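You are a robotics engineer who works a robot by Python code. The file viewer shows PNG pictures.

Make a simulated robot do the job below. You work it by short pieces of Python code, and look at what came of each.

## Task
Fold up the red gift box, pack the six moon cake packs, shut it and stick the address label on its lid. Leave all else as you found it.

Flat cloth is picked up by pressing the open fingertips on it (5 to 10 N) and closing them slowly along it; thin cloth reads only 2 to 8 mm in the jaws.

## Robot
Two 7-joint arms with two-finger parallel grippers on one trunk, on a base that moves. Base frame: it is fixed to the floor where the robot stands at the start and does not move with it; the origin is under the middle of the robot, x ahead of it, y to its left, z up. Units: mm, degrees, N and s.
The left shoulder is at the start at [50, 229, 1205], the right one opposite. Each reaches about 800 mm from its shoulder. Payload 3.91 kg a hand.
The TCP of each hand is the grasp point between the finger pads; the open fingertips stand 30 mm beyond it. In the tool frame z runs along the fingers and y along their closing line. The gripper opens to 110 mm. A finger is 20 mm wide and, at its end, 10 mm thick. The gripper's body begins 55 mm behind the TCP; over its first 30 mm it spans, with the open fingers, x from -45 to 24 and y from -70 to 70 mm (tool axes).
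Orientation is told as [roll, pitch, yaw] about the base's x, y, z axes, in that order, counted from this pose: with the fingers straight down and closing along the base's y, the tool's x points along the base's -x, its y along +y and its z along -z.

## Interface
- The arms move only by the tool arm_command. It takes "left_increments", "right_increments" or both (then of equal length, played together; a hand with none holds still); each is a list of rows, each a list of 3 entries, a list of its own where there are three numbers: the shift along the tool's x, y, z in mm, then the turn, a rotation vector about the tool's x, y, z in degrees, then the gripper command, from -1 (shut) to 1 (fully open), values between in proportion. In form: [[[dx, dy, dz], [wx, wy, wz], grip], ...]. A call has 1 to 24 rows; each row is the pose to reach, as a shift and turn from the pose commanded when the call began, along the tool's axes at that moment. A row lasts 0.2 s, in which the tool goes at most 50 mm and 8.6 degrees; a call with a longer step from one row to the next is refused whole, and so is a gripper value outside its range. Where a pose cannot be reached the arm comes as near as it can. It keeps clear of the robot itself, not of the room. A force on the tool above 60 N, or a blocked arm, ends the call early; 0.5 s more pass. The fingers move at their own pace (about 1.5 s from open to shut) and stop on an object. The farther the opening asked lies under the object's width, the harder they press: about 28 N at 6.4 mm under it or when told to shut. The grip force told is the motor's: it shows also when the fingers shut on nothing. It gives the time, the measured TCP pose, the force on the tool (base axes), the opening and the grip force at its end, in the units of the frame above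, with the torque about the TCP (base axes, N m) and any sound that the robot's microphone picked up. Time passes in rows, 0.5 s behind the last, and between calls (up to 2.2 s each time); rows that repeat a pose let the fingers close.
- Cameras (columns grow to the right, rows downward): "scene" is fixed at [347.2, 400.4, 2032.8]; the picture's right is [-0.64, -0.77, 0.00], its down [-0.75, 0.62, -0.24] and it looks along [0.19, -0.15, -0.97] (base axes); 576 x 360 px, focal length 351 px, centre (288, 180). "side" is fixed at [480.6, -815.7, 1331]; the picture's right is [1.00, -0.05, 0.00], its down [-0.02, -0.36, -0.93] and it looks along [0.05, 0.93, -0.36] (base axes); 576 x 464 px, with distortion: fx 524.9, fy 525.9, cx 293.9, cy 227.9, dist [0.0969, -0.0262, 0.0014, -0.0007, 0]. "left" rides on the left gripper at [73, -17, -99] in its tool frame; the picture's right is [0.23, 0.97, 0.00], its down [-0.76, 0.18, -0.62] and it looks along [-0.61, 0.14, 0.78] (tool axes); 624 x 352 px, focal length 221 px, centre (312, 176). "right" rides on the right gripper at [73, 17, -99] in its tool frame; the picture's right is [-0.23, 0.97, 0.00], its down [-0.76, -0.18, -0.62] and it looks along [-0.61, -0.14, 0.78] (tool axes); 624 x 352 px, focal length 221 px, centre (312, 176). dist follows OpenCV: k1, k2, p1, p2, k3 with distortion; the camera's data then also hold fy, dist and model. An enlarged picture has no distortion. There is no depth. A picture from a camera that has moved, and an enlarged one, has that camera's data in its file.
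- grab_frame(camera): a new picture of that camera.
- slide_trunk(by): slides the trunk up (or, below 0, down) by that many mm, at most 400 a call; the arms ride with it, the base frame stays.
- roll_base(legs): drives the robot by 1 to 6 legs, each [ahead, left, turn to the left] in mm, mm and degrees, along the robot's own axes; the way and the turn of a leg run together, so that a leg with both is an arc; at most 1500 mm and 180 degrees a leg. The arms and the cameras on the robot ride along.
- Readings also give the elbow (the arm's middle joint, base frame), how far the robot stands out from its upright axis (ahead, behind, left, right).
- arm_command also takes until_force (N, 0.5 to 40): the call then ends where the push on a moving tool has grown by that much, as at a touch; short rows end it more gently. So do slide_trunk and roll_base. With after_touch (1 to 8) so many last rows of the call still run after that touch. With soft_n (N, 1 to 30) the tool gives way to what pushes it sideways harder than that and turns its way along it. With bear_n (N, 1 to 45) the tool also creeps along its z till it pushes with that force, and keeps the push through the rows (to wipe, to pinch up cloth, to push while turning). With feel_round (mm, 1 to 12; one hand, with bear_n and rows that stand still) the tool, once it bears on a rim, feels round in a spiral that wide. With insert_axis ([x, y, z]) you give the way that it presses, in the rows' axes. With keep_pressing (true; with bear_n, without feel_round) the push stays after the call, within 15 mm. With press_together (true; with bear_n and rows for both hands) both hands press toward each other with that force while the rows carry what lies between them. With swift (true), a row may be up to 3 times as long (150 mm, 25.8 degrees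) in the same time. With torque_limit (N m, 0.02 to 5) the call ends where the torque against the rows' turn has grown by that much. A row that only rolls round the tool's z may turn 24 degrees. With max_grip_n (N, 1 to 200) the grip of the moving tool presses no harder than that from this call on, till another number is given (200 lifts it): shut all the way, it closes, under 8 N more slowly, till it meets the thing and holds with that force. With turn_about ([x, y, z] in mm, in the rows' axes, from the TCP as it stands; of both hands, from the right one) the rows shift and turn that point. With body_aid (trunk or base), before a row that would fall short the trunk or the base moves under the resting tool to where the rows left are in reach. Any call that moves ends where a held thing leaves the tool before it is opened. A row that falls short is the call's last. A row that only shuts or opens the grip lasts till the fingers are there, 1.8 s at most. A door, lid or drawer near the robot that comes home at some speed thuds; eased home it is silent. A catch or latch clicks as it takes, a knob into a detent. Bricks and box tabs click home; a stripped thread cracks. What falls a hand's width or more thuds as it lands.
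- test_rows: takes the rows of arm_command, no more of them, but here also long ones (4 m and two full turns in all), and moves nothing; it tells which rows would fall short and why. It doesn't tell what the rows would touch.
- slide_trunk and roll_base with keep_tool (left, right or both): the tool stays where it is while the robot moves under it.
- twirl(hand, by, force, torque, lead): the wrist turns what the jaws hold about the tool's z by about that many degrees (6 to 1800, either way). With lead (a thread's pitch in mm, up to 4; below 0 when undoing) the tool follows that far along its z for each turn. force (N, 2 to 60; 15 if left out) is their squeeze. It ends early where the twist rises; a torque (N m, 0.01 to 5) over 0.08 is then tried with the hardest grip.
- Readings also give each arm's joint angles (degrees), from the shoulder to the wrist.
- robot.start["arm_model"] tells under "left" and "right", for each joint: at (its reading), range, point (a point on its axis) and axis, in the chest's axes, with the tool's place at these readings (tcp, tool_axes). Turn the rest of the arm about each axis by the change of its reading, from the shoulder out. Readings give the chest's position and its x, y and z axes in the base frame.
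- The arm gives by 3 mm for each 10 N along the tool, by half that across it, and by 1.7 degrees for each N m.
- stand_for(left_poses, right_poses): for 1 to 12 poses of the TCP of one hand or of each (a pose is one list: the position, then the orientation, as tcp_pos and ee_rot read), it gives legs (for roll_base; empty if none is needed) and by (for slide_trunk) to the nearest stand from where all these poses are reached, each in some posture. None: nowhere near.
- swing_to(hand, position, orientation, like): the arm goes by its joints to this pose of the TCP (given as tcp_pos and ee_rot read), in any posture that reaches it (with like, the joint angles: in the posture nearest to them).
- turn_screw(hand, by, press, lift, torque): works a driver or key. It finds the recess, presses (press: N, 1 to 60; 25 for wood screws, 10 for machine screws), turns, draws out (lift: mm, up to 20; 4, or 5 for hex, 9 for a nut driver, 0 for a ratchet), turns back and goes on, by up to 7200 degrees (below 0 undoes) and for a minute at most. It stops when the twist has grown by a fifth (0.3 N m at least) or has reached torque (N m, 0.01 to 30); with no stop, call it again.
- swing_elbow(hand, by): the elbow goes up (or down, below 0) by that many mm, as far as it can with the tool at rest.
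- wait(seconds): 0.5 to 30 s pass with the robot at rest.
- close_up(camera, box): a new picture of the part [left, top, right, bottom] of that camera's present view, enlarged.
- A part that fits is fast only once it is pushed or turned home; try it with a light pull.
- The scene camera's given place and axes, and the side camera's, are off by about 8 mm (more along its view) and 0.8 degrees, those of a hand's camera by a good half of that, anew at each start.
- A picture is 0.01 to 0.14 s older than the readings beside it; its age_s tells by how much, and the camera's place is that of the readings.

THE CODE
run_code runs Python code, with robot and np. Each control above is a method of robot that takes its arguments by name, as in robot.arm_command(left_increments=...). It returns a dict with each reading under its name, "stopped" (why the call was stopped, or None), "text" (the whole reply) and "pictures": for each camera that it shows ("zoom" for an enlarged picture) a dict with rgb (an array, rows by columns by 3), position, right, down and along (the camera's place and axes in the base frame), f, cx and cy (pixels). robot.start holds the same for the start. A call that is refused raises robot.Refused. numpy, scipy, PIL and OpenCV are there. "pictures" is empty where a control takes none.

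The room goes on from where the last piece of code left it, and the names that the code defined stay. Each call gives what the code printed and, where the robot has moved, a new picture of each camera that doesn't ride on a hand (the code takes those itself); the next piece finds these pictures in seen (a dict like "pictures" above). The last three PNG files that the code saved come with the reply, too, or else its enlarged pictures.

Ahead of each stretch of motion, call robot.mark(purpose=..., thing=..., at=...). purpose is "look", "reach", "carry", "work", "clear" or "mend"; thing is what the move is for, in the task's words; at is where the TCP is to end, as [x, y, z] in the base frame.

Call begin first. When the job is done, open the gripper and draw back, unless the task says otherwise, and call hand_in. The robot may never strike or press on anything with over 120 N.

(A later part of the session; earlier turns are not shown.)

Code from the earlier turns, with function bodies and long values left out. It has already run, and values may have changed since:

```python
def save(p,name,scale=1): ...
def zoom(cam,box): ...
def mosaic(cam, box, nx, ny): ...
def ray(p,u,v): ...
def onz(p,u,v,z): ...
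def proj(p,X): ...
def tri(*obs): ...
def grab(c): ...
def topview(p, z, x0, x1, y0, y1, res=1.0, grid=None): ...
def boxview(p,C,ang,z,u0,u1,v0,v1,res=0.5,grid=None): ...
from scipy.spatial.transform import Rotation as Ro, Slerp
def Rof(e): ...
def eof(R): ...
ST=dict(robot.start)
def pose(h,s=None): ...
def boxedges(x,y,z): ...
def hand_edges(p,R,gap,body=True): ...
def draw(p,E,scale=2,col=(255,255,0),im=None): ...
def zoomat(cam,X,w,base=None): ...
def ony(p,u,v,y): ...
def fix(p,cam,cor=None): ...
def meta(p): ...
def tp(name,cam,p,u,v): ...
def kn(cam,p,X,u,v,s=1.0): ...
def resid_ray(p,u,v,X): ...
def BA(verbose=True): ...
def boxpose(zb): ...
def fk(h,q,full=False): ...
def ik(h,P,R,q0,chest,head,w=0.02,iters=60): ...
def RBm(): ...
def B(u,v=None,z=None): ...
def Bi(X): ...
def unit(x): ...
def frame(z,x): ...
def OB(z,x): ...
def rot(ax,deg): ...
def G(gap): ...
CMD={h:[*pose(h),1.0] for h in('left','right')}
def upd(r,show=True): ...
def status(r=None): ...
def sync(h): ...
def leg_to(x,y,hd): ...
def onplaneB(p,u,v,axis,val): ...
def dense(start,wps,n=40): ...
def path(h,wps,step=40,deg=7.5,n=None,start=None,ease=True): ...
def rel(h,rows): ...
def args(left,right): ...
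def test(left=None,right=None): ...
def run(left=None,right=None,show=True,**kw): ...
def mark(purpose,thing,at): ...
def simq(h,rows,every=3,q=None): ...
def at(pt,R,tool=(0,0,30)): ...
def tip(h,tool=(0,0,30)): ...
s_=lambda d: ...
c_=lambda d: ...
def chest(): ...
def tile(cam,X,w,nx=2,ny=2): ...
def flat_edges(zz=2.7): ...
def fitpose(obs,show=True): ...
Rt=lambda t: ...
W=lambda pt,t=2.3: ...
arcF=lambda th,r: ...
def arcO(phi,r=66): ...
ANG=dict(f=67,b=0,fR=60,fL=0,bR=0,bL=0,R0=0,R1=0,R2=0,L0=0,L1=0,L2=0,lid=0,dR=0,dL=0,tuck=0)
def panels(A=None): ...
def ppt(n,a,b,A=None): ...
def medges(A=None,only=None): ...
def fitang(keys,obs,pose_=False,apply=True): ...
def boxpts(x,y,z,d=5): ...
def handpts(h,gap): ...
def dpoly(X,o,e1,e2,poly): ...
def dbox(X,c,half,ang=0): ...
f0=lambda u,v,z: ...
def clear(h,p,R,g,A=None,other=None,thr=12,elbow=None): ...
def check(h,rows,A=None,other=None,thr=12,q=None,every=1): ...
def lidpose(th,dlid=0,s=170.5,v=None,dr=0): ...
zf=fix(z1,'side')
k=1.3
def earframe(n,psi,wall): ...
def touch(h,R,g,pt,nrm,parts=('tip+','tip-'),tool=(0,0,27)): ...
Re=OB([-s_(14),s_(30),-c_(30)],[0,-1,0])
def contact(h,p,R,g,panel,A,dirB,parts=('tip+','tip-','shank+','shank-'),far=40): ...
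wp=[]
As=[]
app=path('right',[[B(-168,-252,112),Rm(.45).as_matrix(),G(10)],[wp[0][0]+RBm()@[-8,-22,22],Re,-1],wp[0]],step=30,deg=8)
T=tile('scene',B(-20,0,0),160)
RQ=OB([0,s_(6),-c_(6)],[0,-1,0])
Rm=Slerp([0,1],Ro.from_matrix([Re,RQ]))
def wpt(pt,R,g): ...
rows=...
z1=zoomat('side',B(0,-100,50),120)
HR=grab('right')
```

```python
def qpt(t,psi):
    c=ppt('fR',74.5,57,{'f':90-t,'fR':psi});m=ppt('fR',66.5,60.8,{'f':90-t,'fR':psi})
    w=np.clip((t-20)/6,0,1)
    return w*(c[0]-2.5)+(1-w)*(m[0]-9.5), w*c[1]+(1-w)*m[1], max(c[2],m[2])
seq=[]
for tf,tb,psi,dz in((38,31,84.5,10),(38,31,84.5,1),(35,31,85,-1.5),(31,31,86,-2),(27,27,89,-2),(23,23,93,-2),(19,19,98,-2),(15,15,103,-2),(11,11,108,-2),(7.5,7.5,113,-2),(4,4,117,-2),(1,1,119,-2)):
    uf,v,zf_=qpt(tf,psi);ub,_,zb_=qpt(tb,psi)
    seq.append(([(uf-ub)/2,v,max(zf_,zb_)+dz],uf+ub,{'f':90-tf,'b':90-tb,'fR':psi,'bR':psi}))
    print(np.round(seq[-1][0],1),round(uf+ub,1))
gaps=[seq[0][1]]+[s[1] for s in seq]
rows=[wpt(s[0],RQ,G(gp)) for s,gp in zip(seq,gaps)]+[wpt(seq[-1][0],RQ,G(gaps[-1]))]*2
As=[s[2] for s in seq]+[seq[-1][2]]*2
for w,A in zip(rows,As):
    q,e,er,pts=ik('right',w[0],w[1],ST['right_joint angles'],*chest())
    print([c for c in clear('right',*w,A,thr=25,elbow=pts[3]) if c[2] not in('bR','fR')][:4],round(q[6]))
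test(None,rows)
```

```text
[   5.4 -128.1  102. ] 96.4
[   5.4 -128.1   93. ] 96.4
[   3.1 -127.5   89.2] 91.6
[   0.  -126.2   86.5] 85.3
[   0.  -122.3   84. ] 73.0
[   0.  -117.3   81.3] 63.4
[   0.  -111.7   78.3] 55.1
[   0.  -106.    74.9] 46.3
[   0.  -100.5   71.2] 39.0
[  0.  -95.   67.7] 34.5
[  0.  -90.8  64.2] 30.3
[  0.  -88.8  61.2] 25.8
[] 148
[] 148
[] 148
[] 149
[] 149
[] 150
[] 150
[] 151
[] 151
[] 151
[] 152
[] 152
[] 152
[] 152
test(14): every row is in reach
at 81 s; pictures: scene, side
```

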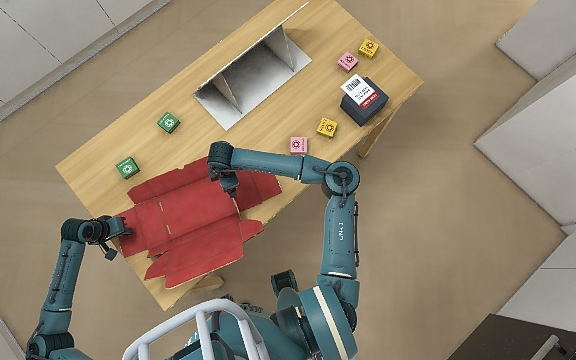

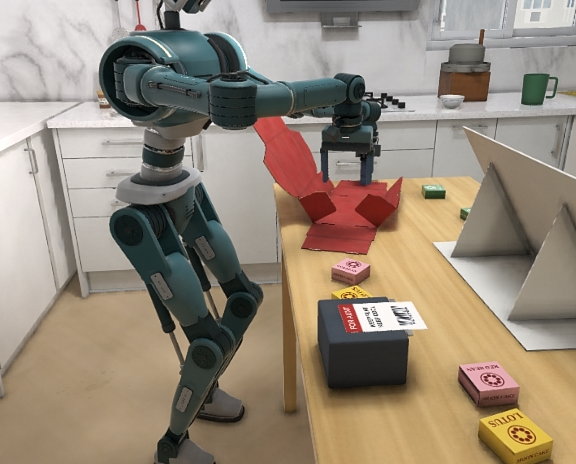

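```python
mark('work','red gift box right ears',rows[-1][0])
r=run(None,rows)
ANG.update(As[-1])
z1=zoomat('side',B(0,-100,50),130);HR=grab('right')
save(np.vstack([draw(fix(z1,'side'),medges(),2),draw(fix(HR,'right'),medges(),1152/624)]),'z.png')
```

```text
t 83.5 stopped: None
  left tcpB [  1.  241.8  32.1] err [ 0.4 -0.2  0. ] dR0.2 F_B [-7.3 -0.2 36.9] T [0.01, 0.24, -0.05] gap 0.0 21.9 q [47, 48, -52, 88, 74, -85, 30]
  right tcpB [ -0.3 -89.5  95.8] err [0.4 2.3 4.8] dR0.7 F_B [-1.2  1.9  8.4] T [0.0, -0.01, 0.0] gap 24.8 0.0 q [81, 25, -90, 87, -95, 80, 152]
  > left_mean force: [-6.29, 2.1, 36.52]
  > left_still pressing with: 38
  > right_mean force: [-0.32, 1.5, 7.33]
  > right joints allow a turn about the tool's z of: [20.0, -320.0]
at 84 s; pictures: scene, side, z.png
```

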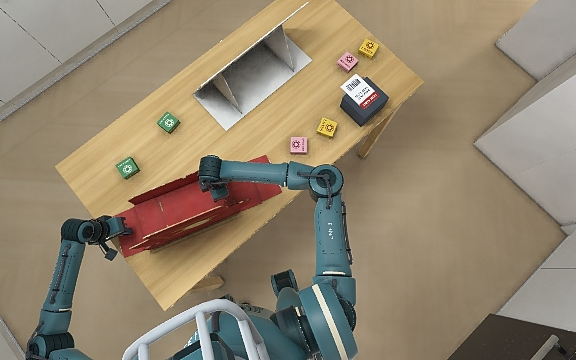

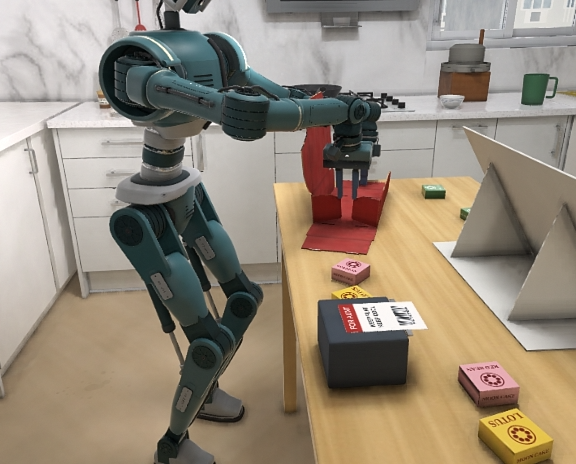

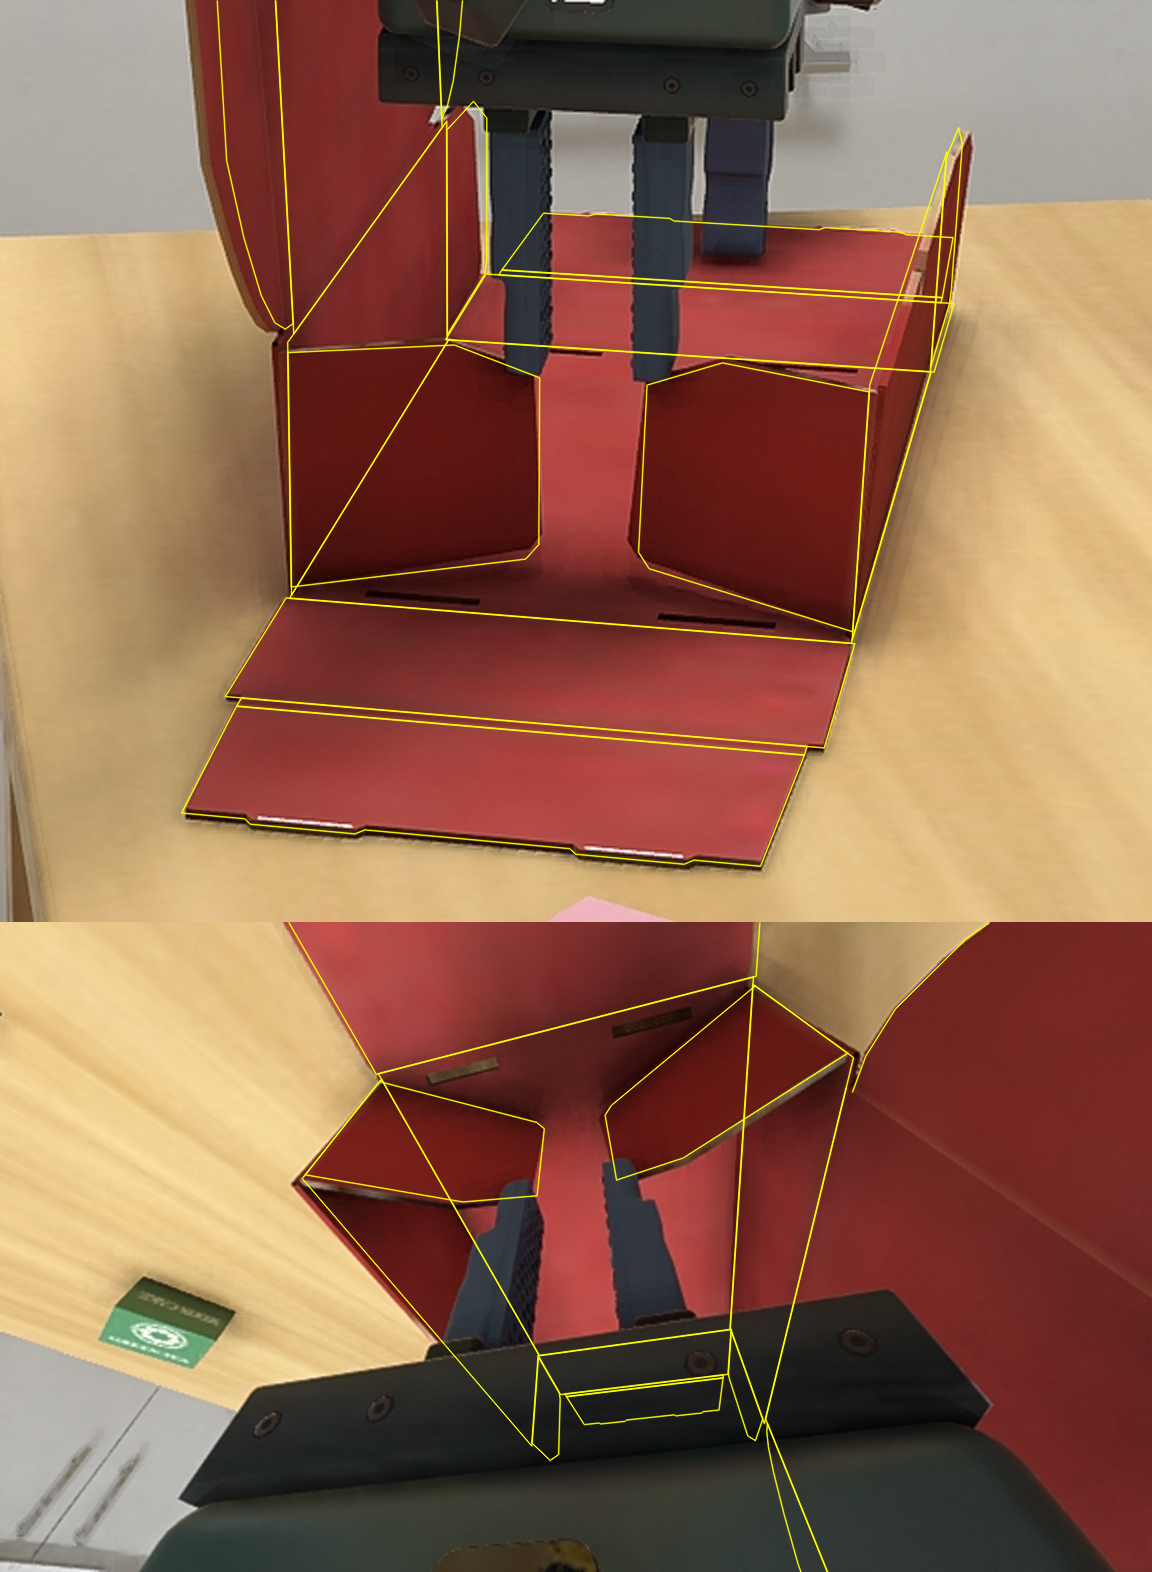

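```python
sync('right');p,R,g=CMD['right']
mark('work','red gift box right ears',p)
r=run(None,[[p,R,g]]*4,bear_n=22,keep_pressing=True,insert_axis=[float(x) for x in R.T@[0,0,-1]])
z1=zoomat('side',B(0,-100,50),130);HL=grab('left')
ANG.update(f=88,b=88)
save(np.vstack([draw(fix(z1,'side'),medges(),2),draw(fix(HL,'left'),medges(),1152/624)]),'z.png')
```

```text
t 84.6 stopped: None
  left tcpB [  1.  241.9  32.1] err [ 0.4 -0.1  0. ] dR0.3 F_B [-5.3 -1.1 36.5] T [-0.05, 0.22, -0.05] gap 0.0 21.5 q [47, 48, -52, 88, 74, -85, 30]
  right tcpB [ -0.3 -86.4  91.3] err [ 0.9  3.  -4.5] dR1.0 F_B [-1.3  7.4 17.6] T [0.24, -0.01, -0.03] gap 22.7 0.0 q [80, 24, -90, 87, -96, 79, 151]
  > left_mean force: [-5.57, 1.46, 35.87]
  > left_still pressing with: 38
  > right_mean force: [0.04, 4.79, 14.0]
  > right_still pressing with: 22
  > right joints allow a turn about the tool's z of: [20.0, -320.0]
at 85 s; pictures: scene, side, z.png
```

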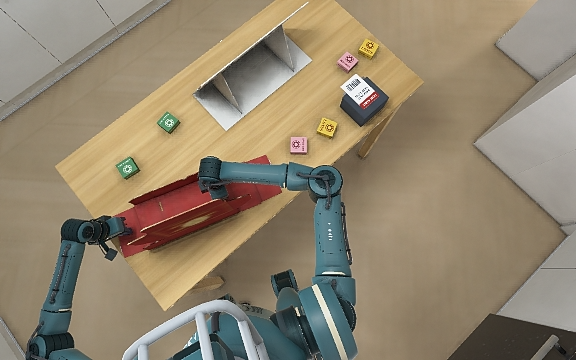

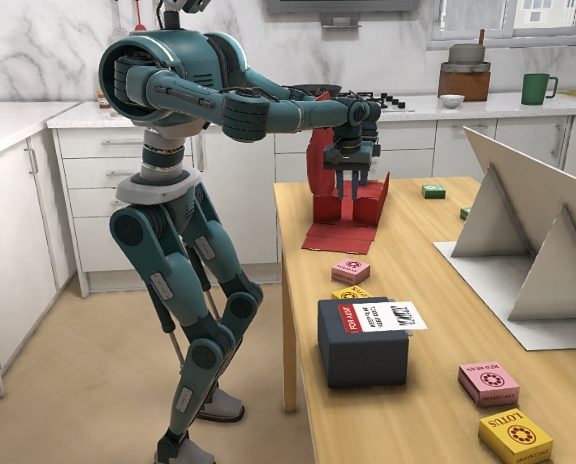

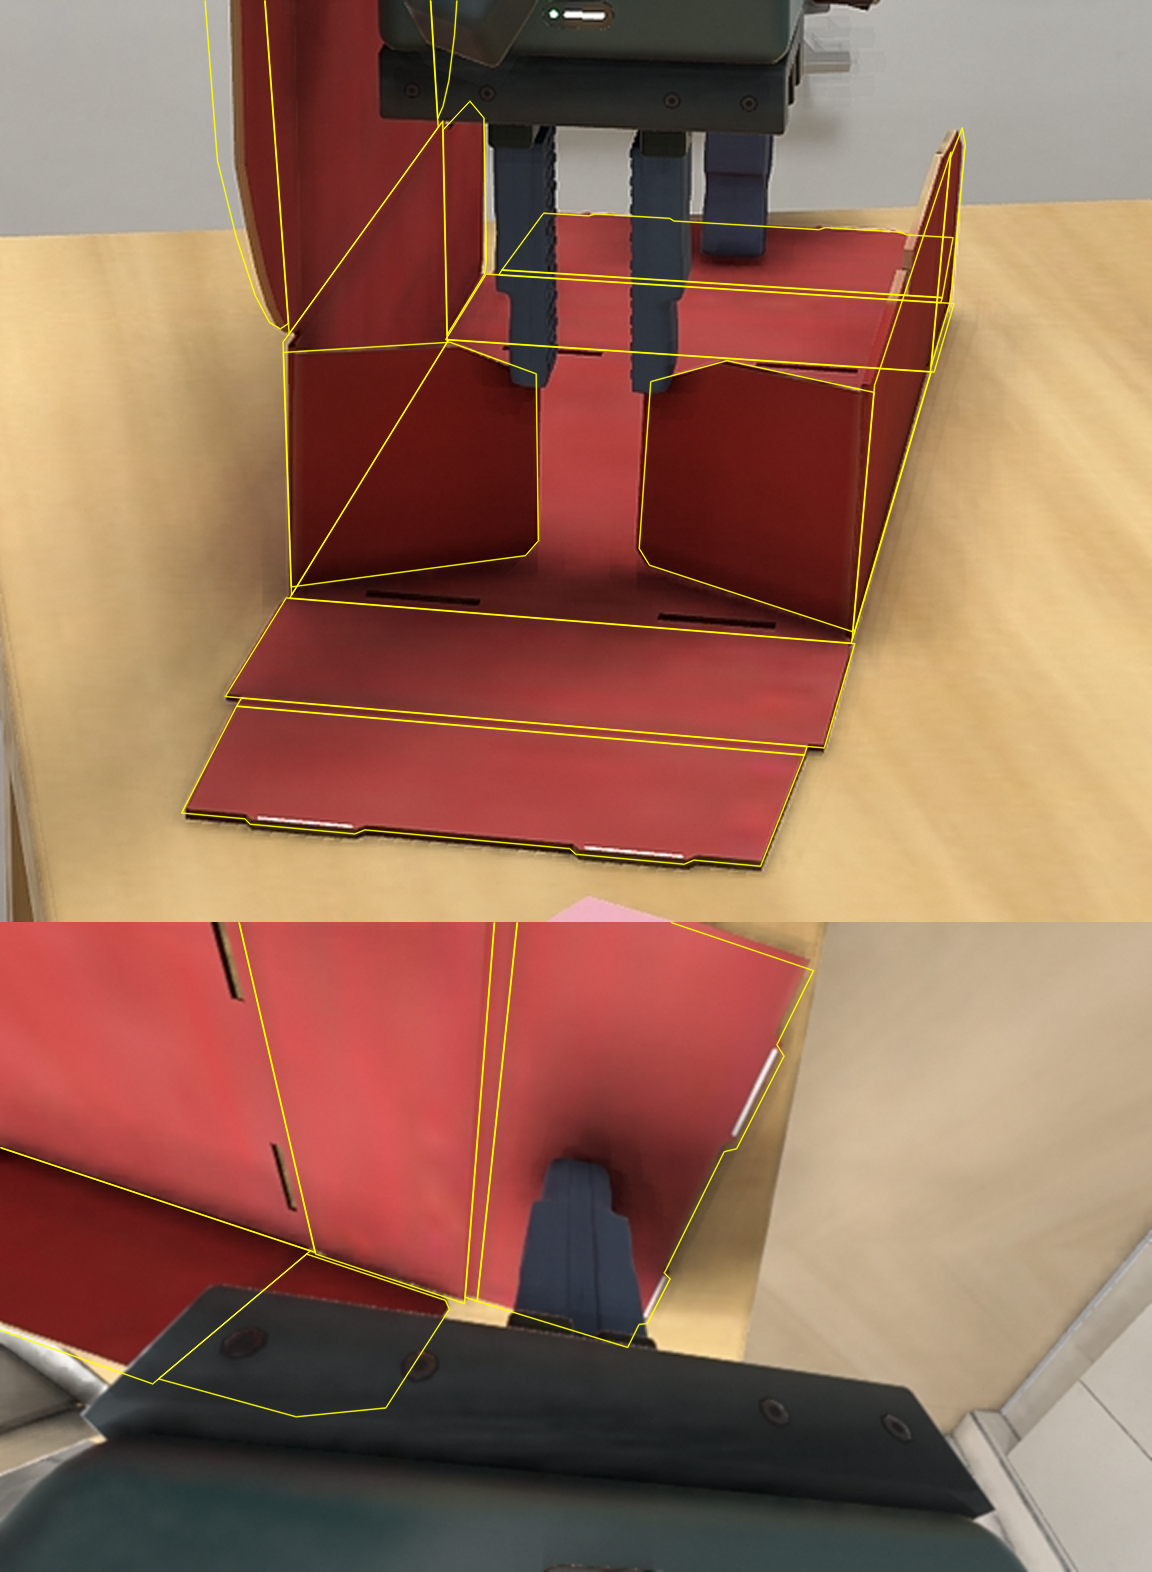

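```python
ANG.update(f=89.5,b=89.7,lid=-0.5)
sync('left');CMD['left'][0]=CMD['left'][0]-[0,0,17.5]
sync('right')
RLf=OB([0,-s_(15),-c_(15)],[0,1,0])
def earwps(h,n,spec):
    wp=[];As=[]
    for psi,s,hh,R in spec:
        o,e1,e2,nn=earframe(n,psi,ANG[n[0]]);A={n:psi}
        p=touch(h,R,-1,o+s*e1+hh*e2+1.4*nn,nn);nh=unit([nn[0],nn[1],0])
        wp.append([contact(h,p,R,-1,n,A,nh),R,-1]);As.append(A)
    return wp,As
wf,Af=earwps('left','fL',[(p_,s,30,RLf) for p_,s in((-10,56),(5,56),(25,56),(45,56),(65,56),(85,56),(105,56),(125,56),(143,56),(158,56),(170,56))])
def show(h,wp,As,skip,thr=14,other=None):
    q=np.array(ST[h+'_joint angles'])
    for w,A in zip(wp,As):
        q,e,er,pts=ik(h,w[0],w[1],q,*chest())
        print(A,np.round(Bi(w[0]+w[1]@[0,0,30])),'q',np.round(q).astype(int).tolist(),('IK%.0f'%e if e>2 else ''),[c for c in clear(h,*w,A,other,thr,pts[3]) if not(c[2] in skip and c[1][:3] in('tip','sha'))][:4])
show('left',wf,Af,['fL'],other=CMD['right'])
def OLb(fw,out=28): return OB([-s_(fw),-s_(out)*c_(fw),-c_(out)*c_(fw)],[0,1,0])
wb,Ab=earwps('left','bL',[(p_,s,hh,OLb(fw)) for p_,s,hh,fw in((-10,54,26,0),(5,54,26,2),(25,54,26,7),(45,55,26,12),(65,56,26,17),(85,56,26,22),(105,56,26,26),(125,56,26,29),(143,56,26,31),(158,56,26,32),(169,56,26,32))])
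show('left',wb,[{**A,'fL':87} for A in Ab],['bL'],other=CMD['right'])
```

```text
{'fL': -10} [109. 168.  30.] q [66, 26, -61, 54, 76, -85, -68]  []
{'fL': 5} [ 92. 180.  28.] q [64, 31, -60, 61, 77, -86, -66]  []
{'fL': 25} [ 70. 182.  27.] q [61, 35, -60, 69, 77, -86, -62]  []
{'fL': 45} [ 51. 171.  27.] q [59, 37, -60, 76, 77, -86, -57]  []
{'fL': 65} [ 39. 155.  28.] q [58, 37, -60, 80, 76, -85, -54]  []
{'fL': 85} [ 27. 137.  28.] q [58, 36, -61, 83, 75, -85, -50]  []
{'fL': 105} [ 18. 118.  28.] q [57, 35, -61, 86, 74, -85, -47]  []
{'fL': 125} [23. 99. 28.] q [58, 32, -62, 84, 73, -85, -46]  []
{'fL': 143} [34. 87. 27.] q [59, 29, -62, 80, 73, -85, -46]  [(12.2, 'fore', 'dL')]
{'fL': 158} [44. 79. 27.] q [60, 27, -63, 77, 72, -85, -47]  [(10.8, 'fore', 'dL')]
{'fL': 170} [53. 72. 27.] q [61, 25, -63, 73, 72, -85, -48]  [(9.1, 'shank+', 'f'), (9.7, 'fore', 'dL')]
{'bL': -10, 'fL': 87} [-110.  166.   27.] q [37, 62, -52, 115, 86, -70, -48]  [(9.4, 'body', 'dL')]
{'bL': 5, 'fL': 87} [-93. 178.  23.] q [39, 60, -52, 109, 89, -73, -52]  [(10.2, 'body', 'dL')]
{'bL': 25, 'fL': 87} [-73. 179.  22.] q [43, 54, -53, 99, 92, -80, -53]  [(11.1, 'body', 'dL'), (13.7, 'tip+', 'L0')]
{'bL': 45, 'fL': 87} [-53. 169.  24.] q [48, 48, -54, 90, 93, -87, -53]  []
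{'bL': 65, 'fL': 87} [-40. 155.  25.] q [52, 41, -56, 81, 94, -92, -53]  []
{'bL': 85, 'fL': 87} [-29. 137.  24.] q [55, 35, -58, 72, 95, -97, -52]  [(13.3, 'tip+', 'L0')]
{'bL': 105, 'fL': 87} [-21. 118.  20.] q [58, 29, -60, 63, 95, -100, -53]  [(-1.4, 'shank+', 'fL'), (3.1, 'tip+', 'fL'), (4.1, 'shank-', 'fL'), (8.5, 'body', 'fL')]
{'bL': 125, 'fL': 87} [-27.  99.  19.] q [58, 25, -61, 61, 96, -101, -51]  [(-1.3, 'shank+', 'fL'), (-0.4, 'body', 'fL'), (3.5, 'body', 'f'), (5.0, 'shank-', 'fL')]
{'bL': 143, 'fL': 87} [-38.  85.  19.] q [58, 24, -61, 62, 96, -102, -48]  [(-1.2, 'shank+', 'fL'), (-1.1, 'body', 'fL'), (7.2, 'tip+', 'base'), (8.5, 'body', 'f')]
{'bL': 158, 'fL': 87} [-50.  74.  20.] q [57, 24, -61, 65, 97, -102, -45]  [(-1.1, 'body', 'fL'), (7.8, 'shank+', 'fL'), (8.1, 'tip+', 'base'), (10.9, 'tip+', 'table')]
{'bL': 169, 'fL': 87} [-59.  64.  22.] q [56, 24, -61, 68, 97, -101, -42]  [(-0.6, 'body', 'fL'), (8.8, 'fore', 'dL'), (8.8, 'tip-', 'b'), (10.4, 'tip+', 'base')]
at 85 s; pictures: none, as the robot has not moved
```

```python
wb,Ab=earwps('left','bL',[(p_,s,hh,OLb(fw,o_)) for p_,s,hh,fw,o_ in((-10,52,30,0,32),(5,52,30,2,32),(25,53,32,6,31),(45,54,35,10,29),(65,55,38,14,27),(85,56,41,18,25),(105,56,43,22,24),(125,56,44,26,24),(143,56,44,29,24),(158,56,44,31,24),(169,56,44,32,24))])
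show('left',wb,Ab,['bL'],other=CMD['right'],thr=18)
RLf=OB([0,-s_(22),-c_(22)],[0,1,0])
wf,Af=earwps('left','fL',[(p_,s,42,RLf) for p_,s in((-10,54),(5,54),(25,54),(45,55),(65,56),(85,56),(105,56),(125,56),(143,56),(158,56),(170,56))])
show('left',wf,[{**A,'bL':87} for A in Af],['fL'],other=CMD['right'],thr=18)
p,R,_=CMD['left']
up=[[p+[0,0,10],R,-1],[p+[0,0,24],R,-1]]
Rm=Slerp([0,1],Ro.from_matrix([R,wb[0][1]]))
app=up+path('left',[wpt([-25,250,42],Rm(.3).as_matrix(),-1),wpt([-85,240,45],Rm(.8).as_matrix(),-1),wpt([-116,205,36],wb[0][1],-1),wb[0]],start=up[-1],step=28,deg=8)
print(len(app));q=check('left',app[2:],thr=18);test(app+wb[1:])
```

```text
{'bL': -10} [-110.  164.   31.] q [35, 63, -50, 114, 90, -67, -52]  [(9.8, 'body', 'dL')]
{'bL': 5} [-93. 175.  27.] q [37, 61, -50, 108, 92, -71, -55]  [(12.7, 'body', 'dL')]
{'bL': 25} [-72. 178.  28.] q [42, 55, -51, 100, 94, -78, -55]  [(11.3, 'body', 'dL')]
{'bL': 45} [-53. 168.  32.] q [47, 49, -53, 93, 93, -85, -53]  [(15.1, 'body', 'dL')]
{'bL': 65} [-41. 155.  37.] q [52, 43, -55, 86, 93, -91, -51]  [(8.0, 'body', 'dL')]
{'bL': 85} [-29. 136.  39.] q [56, 37, -57, 79, 92, -95, -50]  []
{'bL': 105} [-20. 118.  38.] q [59, 31, -59, 71, 92, -99, -49]  []
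{'bL': 125} [-27.  99.  38.] q [60, 27, -60, 68, 94, -101, -47]  []
{'bL': 143} [-38.  86.  37.] q [59, 26, -61, 67, 95, -103, -45]  []
{'bL': 158} [-50.  75.  38.] q [59, 25, -61, 69, 96, -103, -42]  [(13.2, 'fore', 'dL'), (17.9, 'tip-', 'b')]
{'bL': 169} [-59.  66.  40.] q [58, 24, -61, 70, 96, -103, -40]  [(5.5, 'fore', 'dL'), (9.0, 'tip-', 'b'), (14.2, 'body', 'dL'), (14.9, 'body', 'lid')]
{'fL': -10, 'bL': 87} [107. 166.  42.] q [65, 28, -57, 55, 81, -85, -70]  []
{'fL': 5, 'bL': 87} [ 87. 177.  39.] q [62, 33, -56, 63, 82, -85, -68]  []
{'fL': 25, 'bL': 87} [ 69. 178.  38.] q [59, 36, -56, 69, 82, -85, -65]  []
{'fL': 45, 'bL': 87} [ 52. 169.  39.] q [57, 38, -56, 75, 82, -84, -61]  []
{'fL': 65, 'bL': 87} [ 39. 156.  39.] q [56, 39, -56, 80, 81, -84, -58]  []
{'fL': 85, 'bL': 87} [ 28. 137.  39.] q [56, 38, -57, 84, 80, -83, -54]  []
{'fL': 105, 'bL': 87} [ 18. 118.  39.] q [55, 37, -57, 86, 79, -83, -50]  [(8.8, 'shank-', 'bL'), (11.7, 'tip-', 'bL')]
{'fL': 125, 'bL': 87} [24. 99. 39.] q [56, 34, -58, 85, 78, -83, -49]  [(12.7, 'shank-', 'bL')]
{'fL': 143, 'bL': 87} [35. 86. 39.] q [57, 31, -59, 81, 77, -83, -49]  []
{'fL': 158, 'bL': 87} [45. 78. 38.] q [59, 29, -59, 77, 77, -83, -50]  [(17.2, 'shank+', 'f')]
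{'fL': 170, 'bL': 87} [54. 71. 39.] q [60, 27, -59, 75, 77, -83, -51]  [(8.6, 'shank+', 'f'), (14.4, 'tip+', 'f')]
16
l 0 [ -5. 249.  51.]  [(16.5, 'tip+', 'L2')]
l 12 [-113.  191.   57.]  [(15.7, 'shank+', 'bL'), (16.7, 'body', 'dL')]
l 13 [-110.  180.   57.]  [(9.8, 'body', 'dL'), (12.6, 'shank+', 'bL')]
test(26): every row is in reach
at 85 s; pictures: scene, side
```

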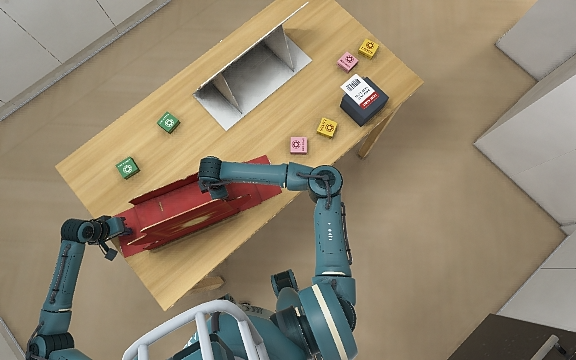

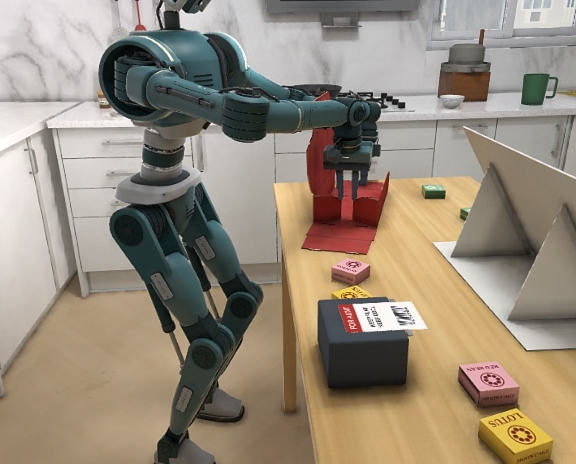

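```python
wb,Ab=earwps('left','bL',[(p_,s,hh,OLb(fw,o_)) for p_,s,hh,fw,o_ in((-10,52,30,0,33),(5,52,30,2,33),(25,53,32,7,33),(45,54,35,12,31),(65,55,38,17,30),(85,56,41,21,29),(105,56,43,24,28),(125,56,44,27,28),(143,56,44,30,28),(158,56,44,31,28),(169,56,44,32,28))])
app=up+path('left',[wpt([-25,250,44],Rm(.3).as_matrix(),-1),wpt([-85,240,45],Rm(.8).as_matrix(),-1),wpt([-116,205,36],wb[0][1],-1),wb[0]],start=up[-1],step=28,deg=8)
mark('reach','red gift box left back ear',app[-1][0])
r=run(app,None)
T=tile('scene',B(0,40,0),192)
save(draw(T,medges(),1.3),'t.png')
HL=grab('left');HR=grab('right')
save(np.vstack([draw(fix(HL,'left'),medges(),2),draw(fix(HR,'right'),medges(),2)]),'h.png')
```

```text
t 88.9 stopped: None
  left tcpB [-110.2  181.4   54. ] err [ 0.1  1.4 -2.3] dR0.9 F_B [-0.8  1.2 -0.4] T [-0.02, -0.02, -0.01] gap 0.0 21.9 q [32, 63, -48, 114, 90, -68, -52]
  right tcpB [  2.  -85.4  87.1] err [ 2.5  0.3 -4.2] dR0.4 F_B [-2.7  5.  22.3] T [0.16, 0.1, 0.04] gap 23.4 0.1 q [80, 24, -90, 87, -96, 79, 151]
  > right_still pressing with: 22
  > left joints allow a turn about the tool's z of: [120.0, -220.0]
at 89 s; pictures: scene, side, t.png, h.png
```

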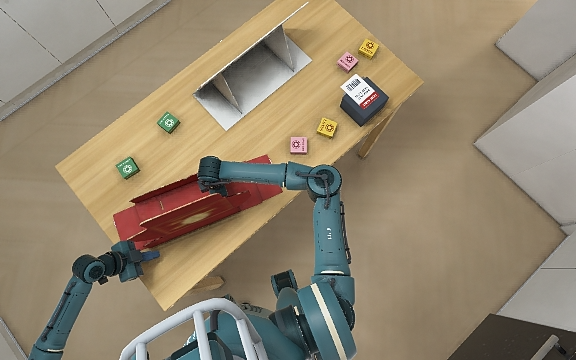

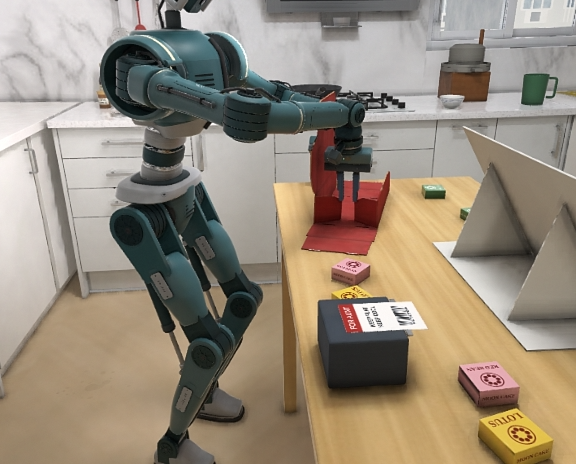

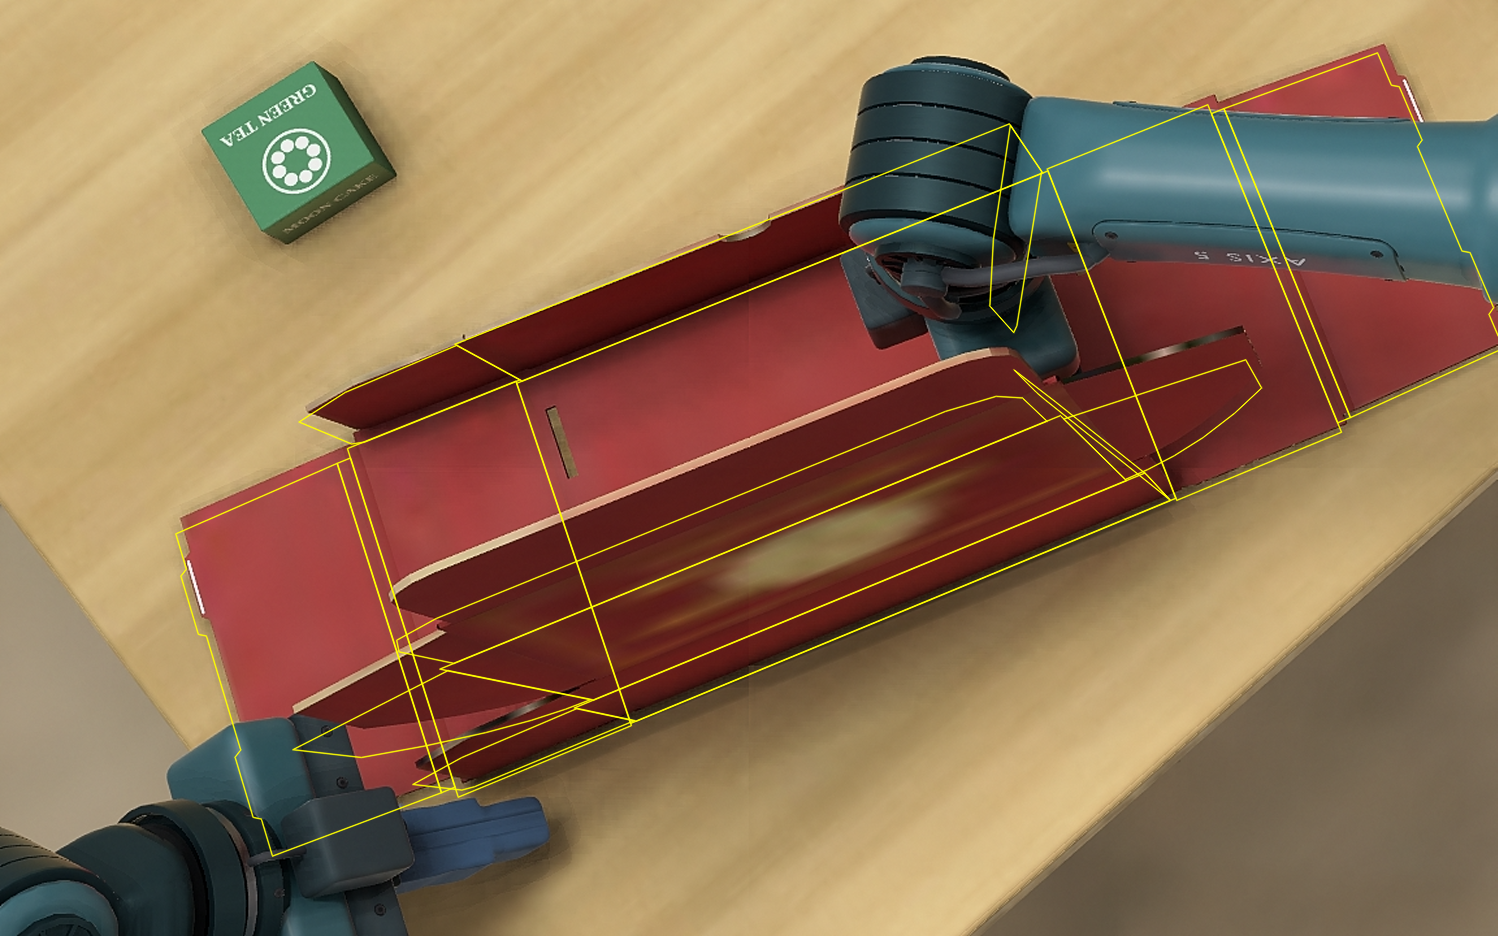

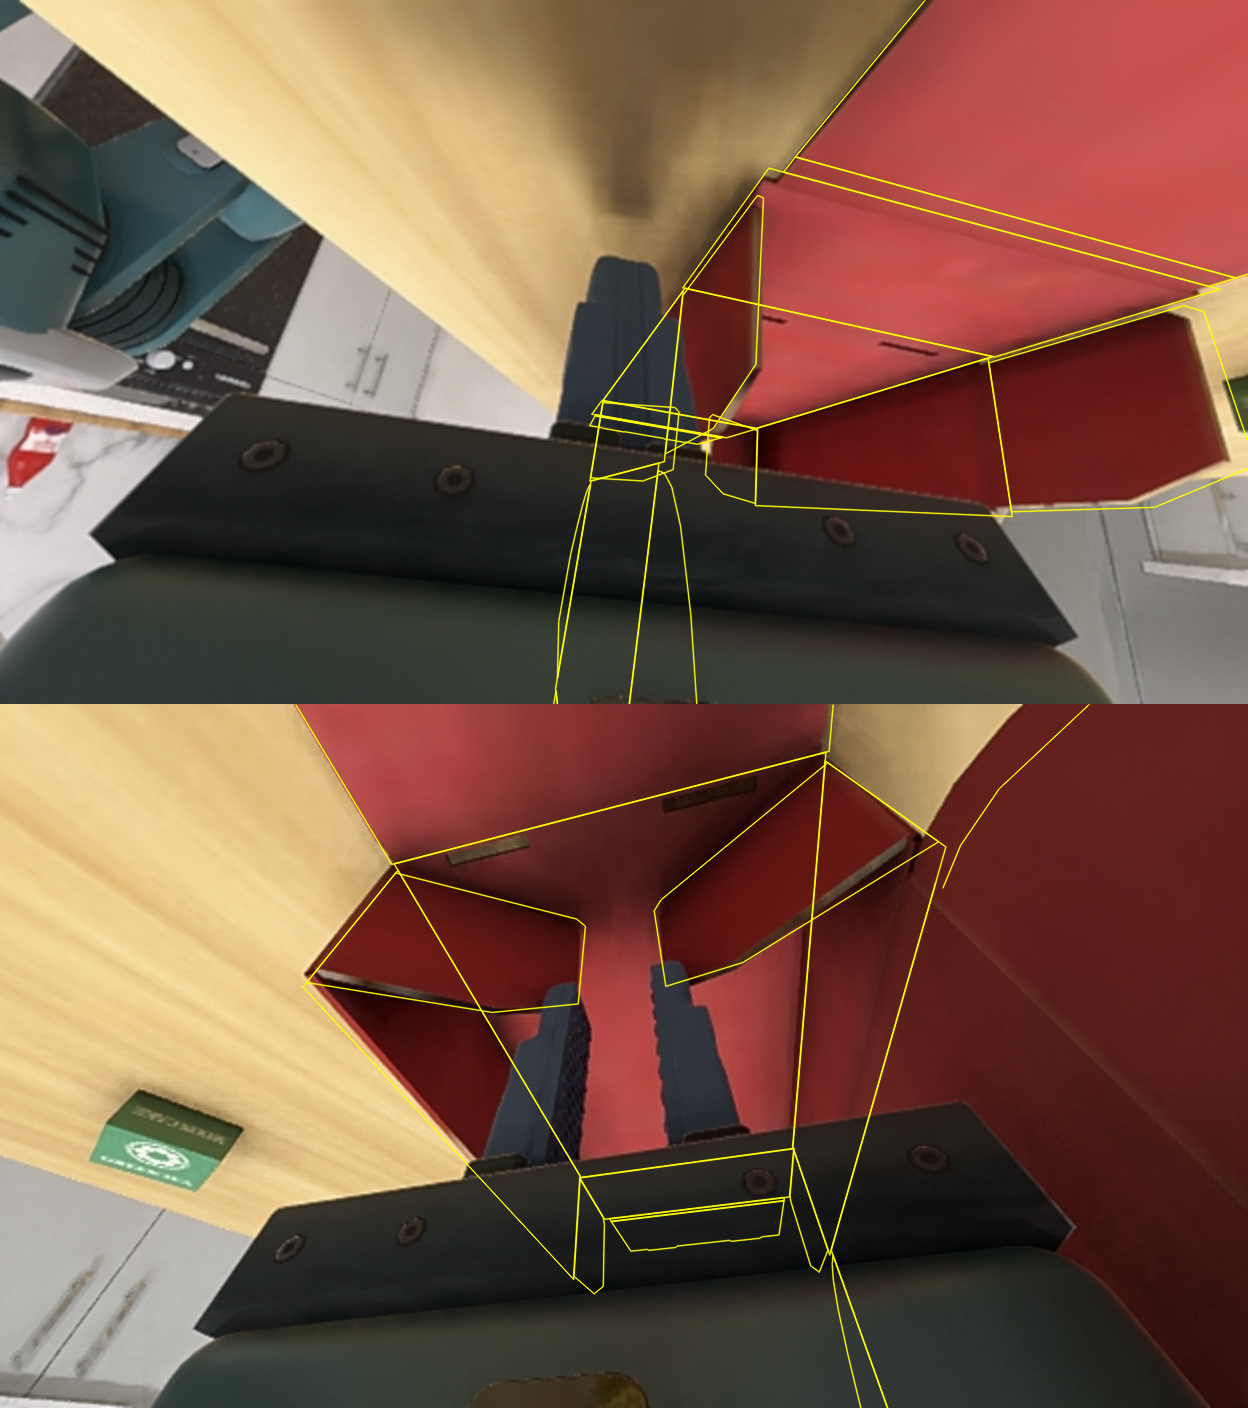

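```python
z1=zoomat('side',B(0,-100,40),90)
zf=fix(z1,'side')
save(zf,'z.png',2)
z2=zoom('right',[200,20,460,167]);save(z2,'h.png',2)
```

```text
at 89 s; pictures: z.png, h.png
```

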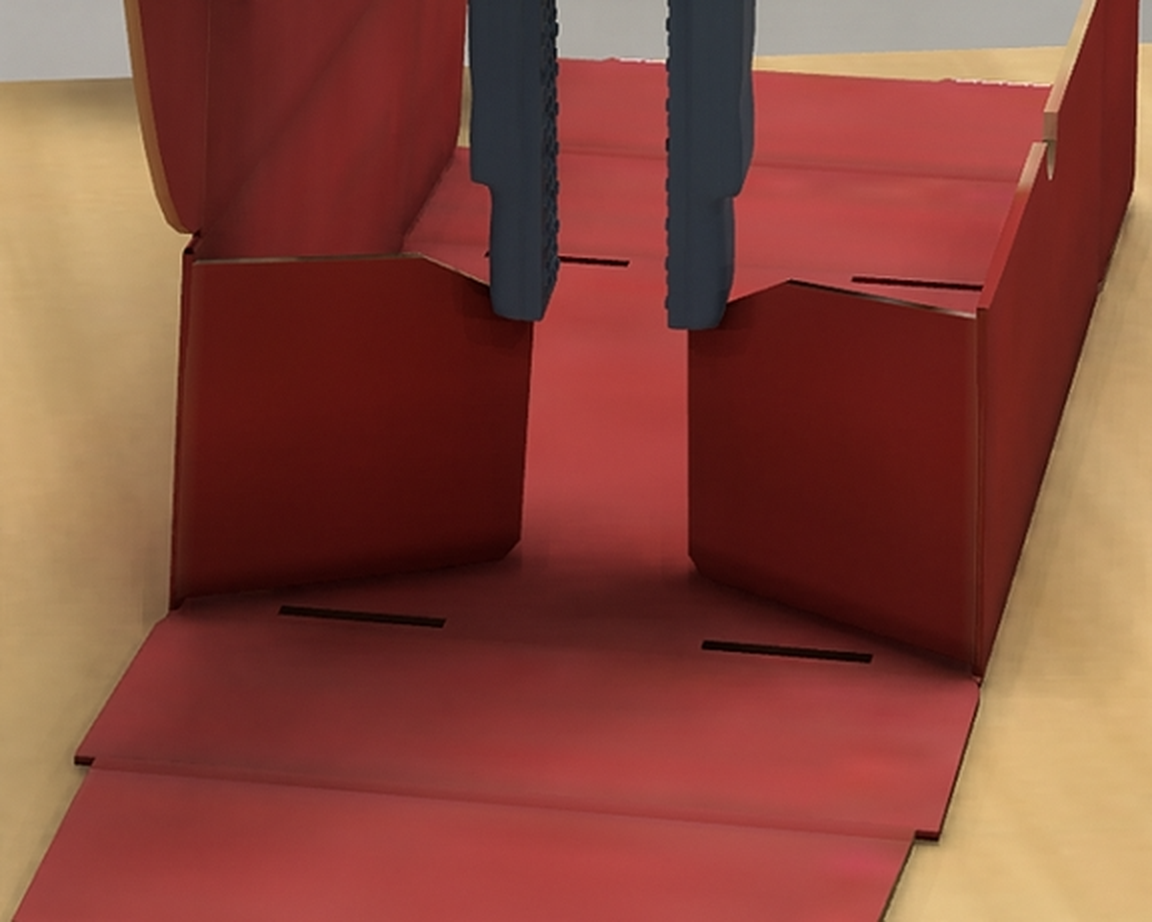

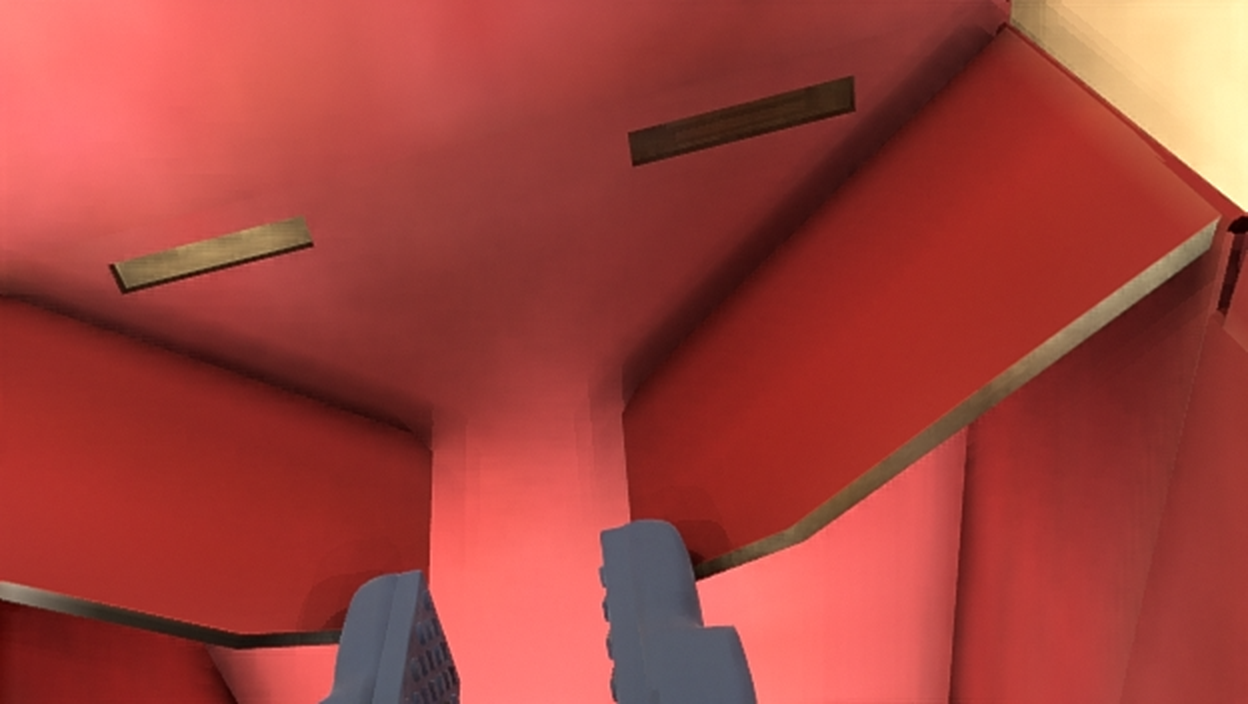

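```python
hf=fix(z2,'right');HLf=fix(HL,'left');k=1.3
obs=[(zf,362/2,616/2,'base',-42,-117),(zf,788/2,651/2,'base',42,-117),(zf,75/2,761/2,'R0',-80.5,76.5),(zf,938/2,836/2,'R0',80.5,76.5),
(zf,188/2,250/2,'b',-121,75.5),(zf,982/2,308/2,'f',-121,74.5),(zf,419/2,255/2,'bR',49,69.5),(zf,791/2,281/2,'fR',49,69.5),
(hf,742/2,121/2,'base',-42,-117),(hf,212/2,254/2,'base',42,-117),(hf,797/2,535/2,'bR',49,69.5),(hf,240/2,640/2,'fR',49,69.5),
(HLf,908/2,349/2,'base',42,117),(HLf,763/2,179/2,'L0',-80.5,76.5),(HLf,1198/2,291/2,'L0',80.5,76.5),(T,562/k,442/k,'base',42,117),(T,181/k,518/k,'L2',73.5,73),(T,1384/k,44/k,'R2',73.5,73),(T,441/k,626/k,'lid',113,155)]
fitang(['f','b','fR','bR','lid'],obs,pose_=True)
```

```text
{'f': 93.3, 'b': 92.8, 'fR': 126.6, 'bR': 126.5, 'lid': -0.8} pose [ 0.9 -4.2 -0.2] res [1.  1.  0.2 0.5 0.5 0.8 0.5 0.6 0.8 1.3 0.9 1.6 1.9 2.3 2.5 2.4 2.6 1.6 1. ]
at 89 s; pictures: none, as the robot has not moved
```

```python
sync('right');p,R,g=CMD['right']
print(Bi(p),tip('right'))
def dv(h,d,gap=None,R=None):
    p0,R0,g0=CMD[h];return [p0+RBm()@np.array(d,float),R0 if R is None else R,g0 if gap is None else G(gap)]
rows=[dv('right',[-1.5,0,6]),dv('right',[-1.5,-6,10]),dv('right',[-1.5,-13,11],21),dv('right',[-1.5,-20,10],16),dv('right',[-1.5,-26,8],11.5),dv('right',[-1.5,-29,6],11.5),dv('right',[-1.5,-29,5],11.5),dv('right',[-1.5,-29,5],11.5)]
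mark('mend','red gift box right ears',rows[-1][0])
r=run(None,rows)
print(tip('right'))
ANG.update(f=88.5,b=88.5,fR=100,bR=100)
z1=zoomat('side',B(0,-100,40),90);zf=fix(z1,'side')
save(draw(zf,medges(),2),'z.png')
HL=grab('left');HR=grab('right')
save(np.vstack([draw(fix(HL,'left'),medges(),2),draw(fix(HR,'right'),medges(),2)]),'h.png')
```

```text
[  0.2 -81.6  87.1] [  0.4 -77.9  57.3]
t 90.6 stopped: None
  left tcpB [-111.5  183.9   54. ] err [ 1.2  0.2 -2.3] dR0.9 F_B [ 0.1 -0.6 -0.3] T [0.02, -0.0, 0.0] gap 0.0 21.5 q [32, 63, -48, 114, 90, -68, -52]
  right tcpB [  -1.4 -111.5   87.2] err [-0.4 -0.8 -4.9] dR0.5 F_B [-0.1  3.9 13. ] T [0.18, 0.06, -0.01] gap 10.5 0.1 q [80, 29, -90, 89, -96, 79, 149]
  > right joints allow a turn about the tool's z of: [20.0, -320.0]
[  -1.4 -107.9   57.4]
at 91 s; pictures: scene, side, z.png, h.png
```

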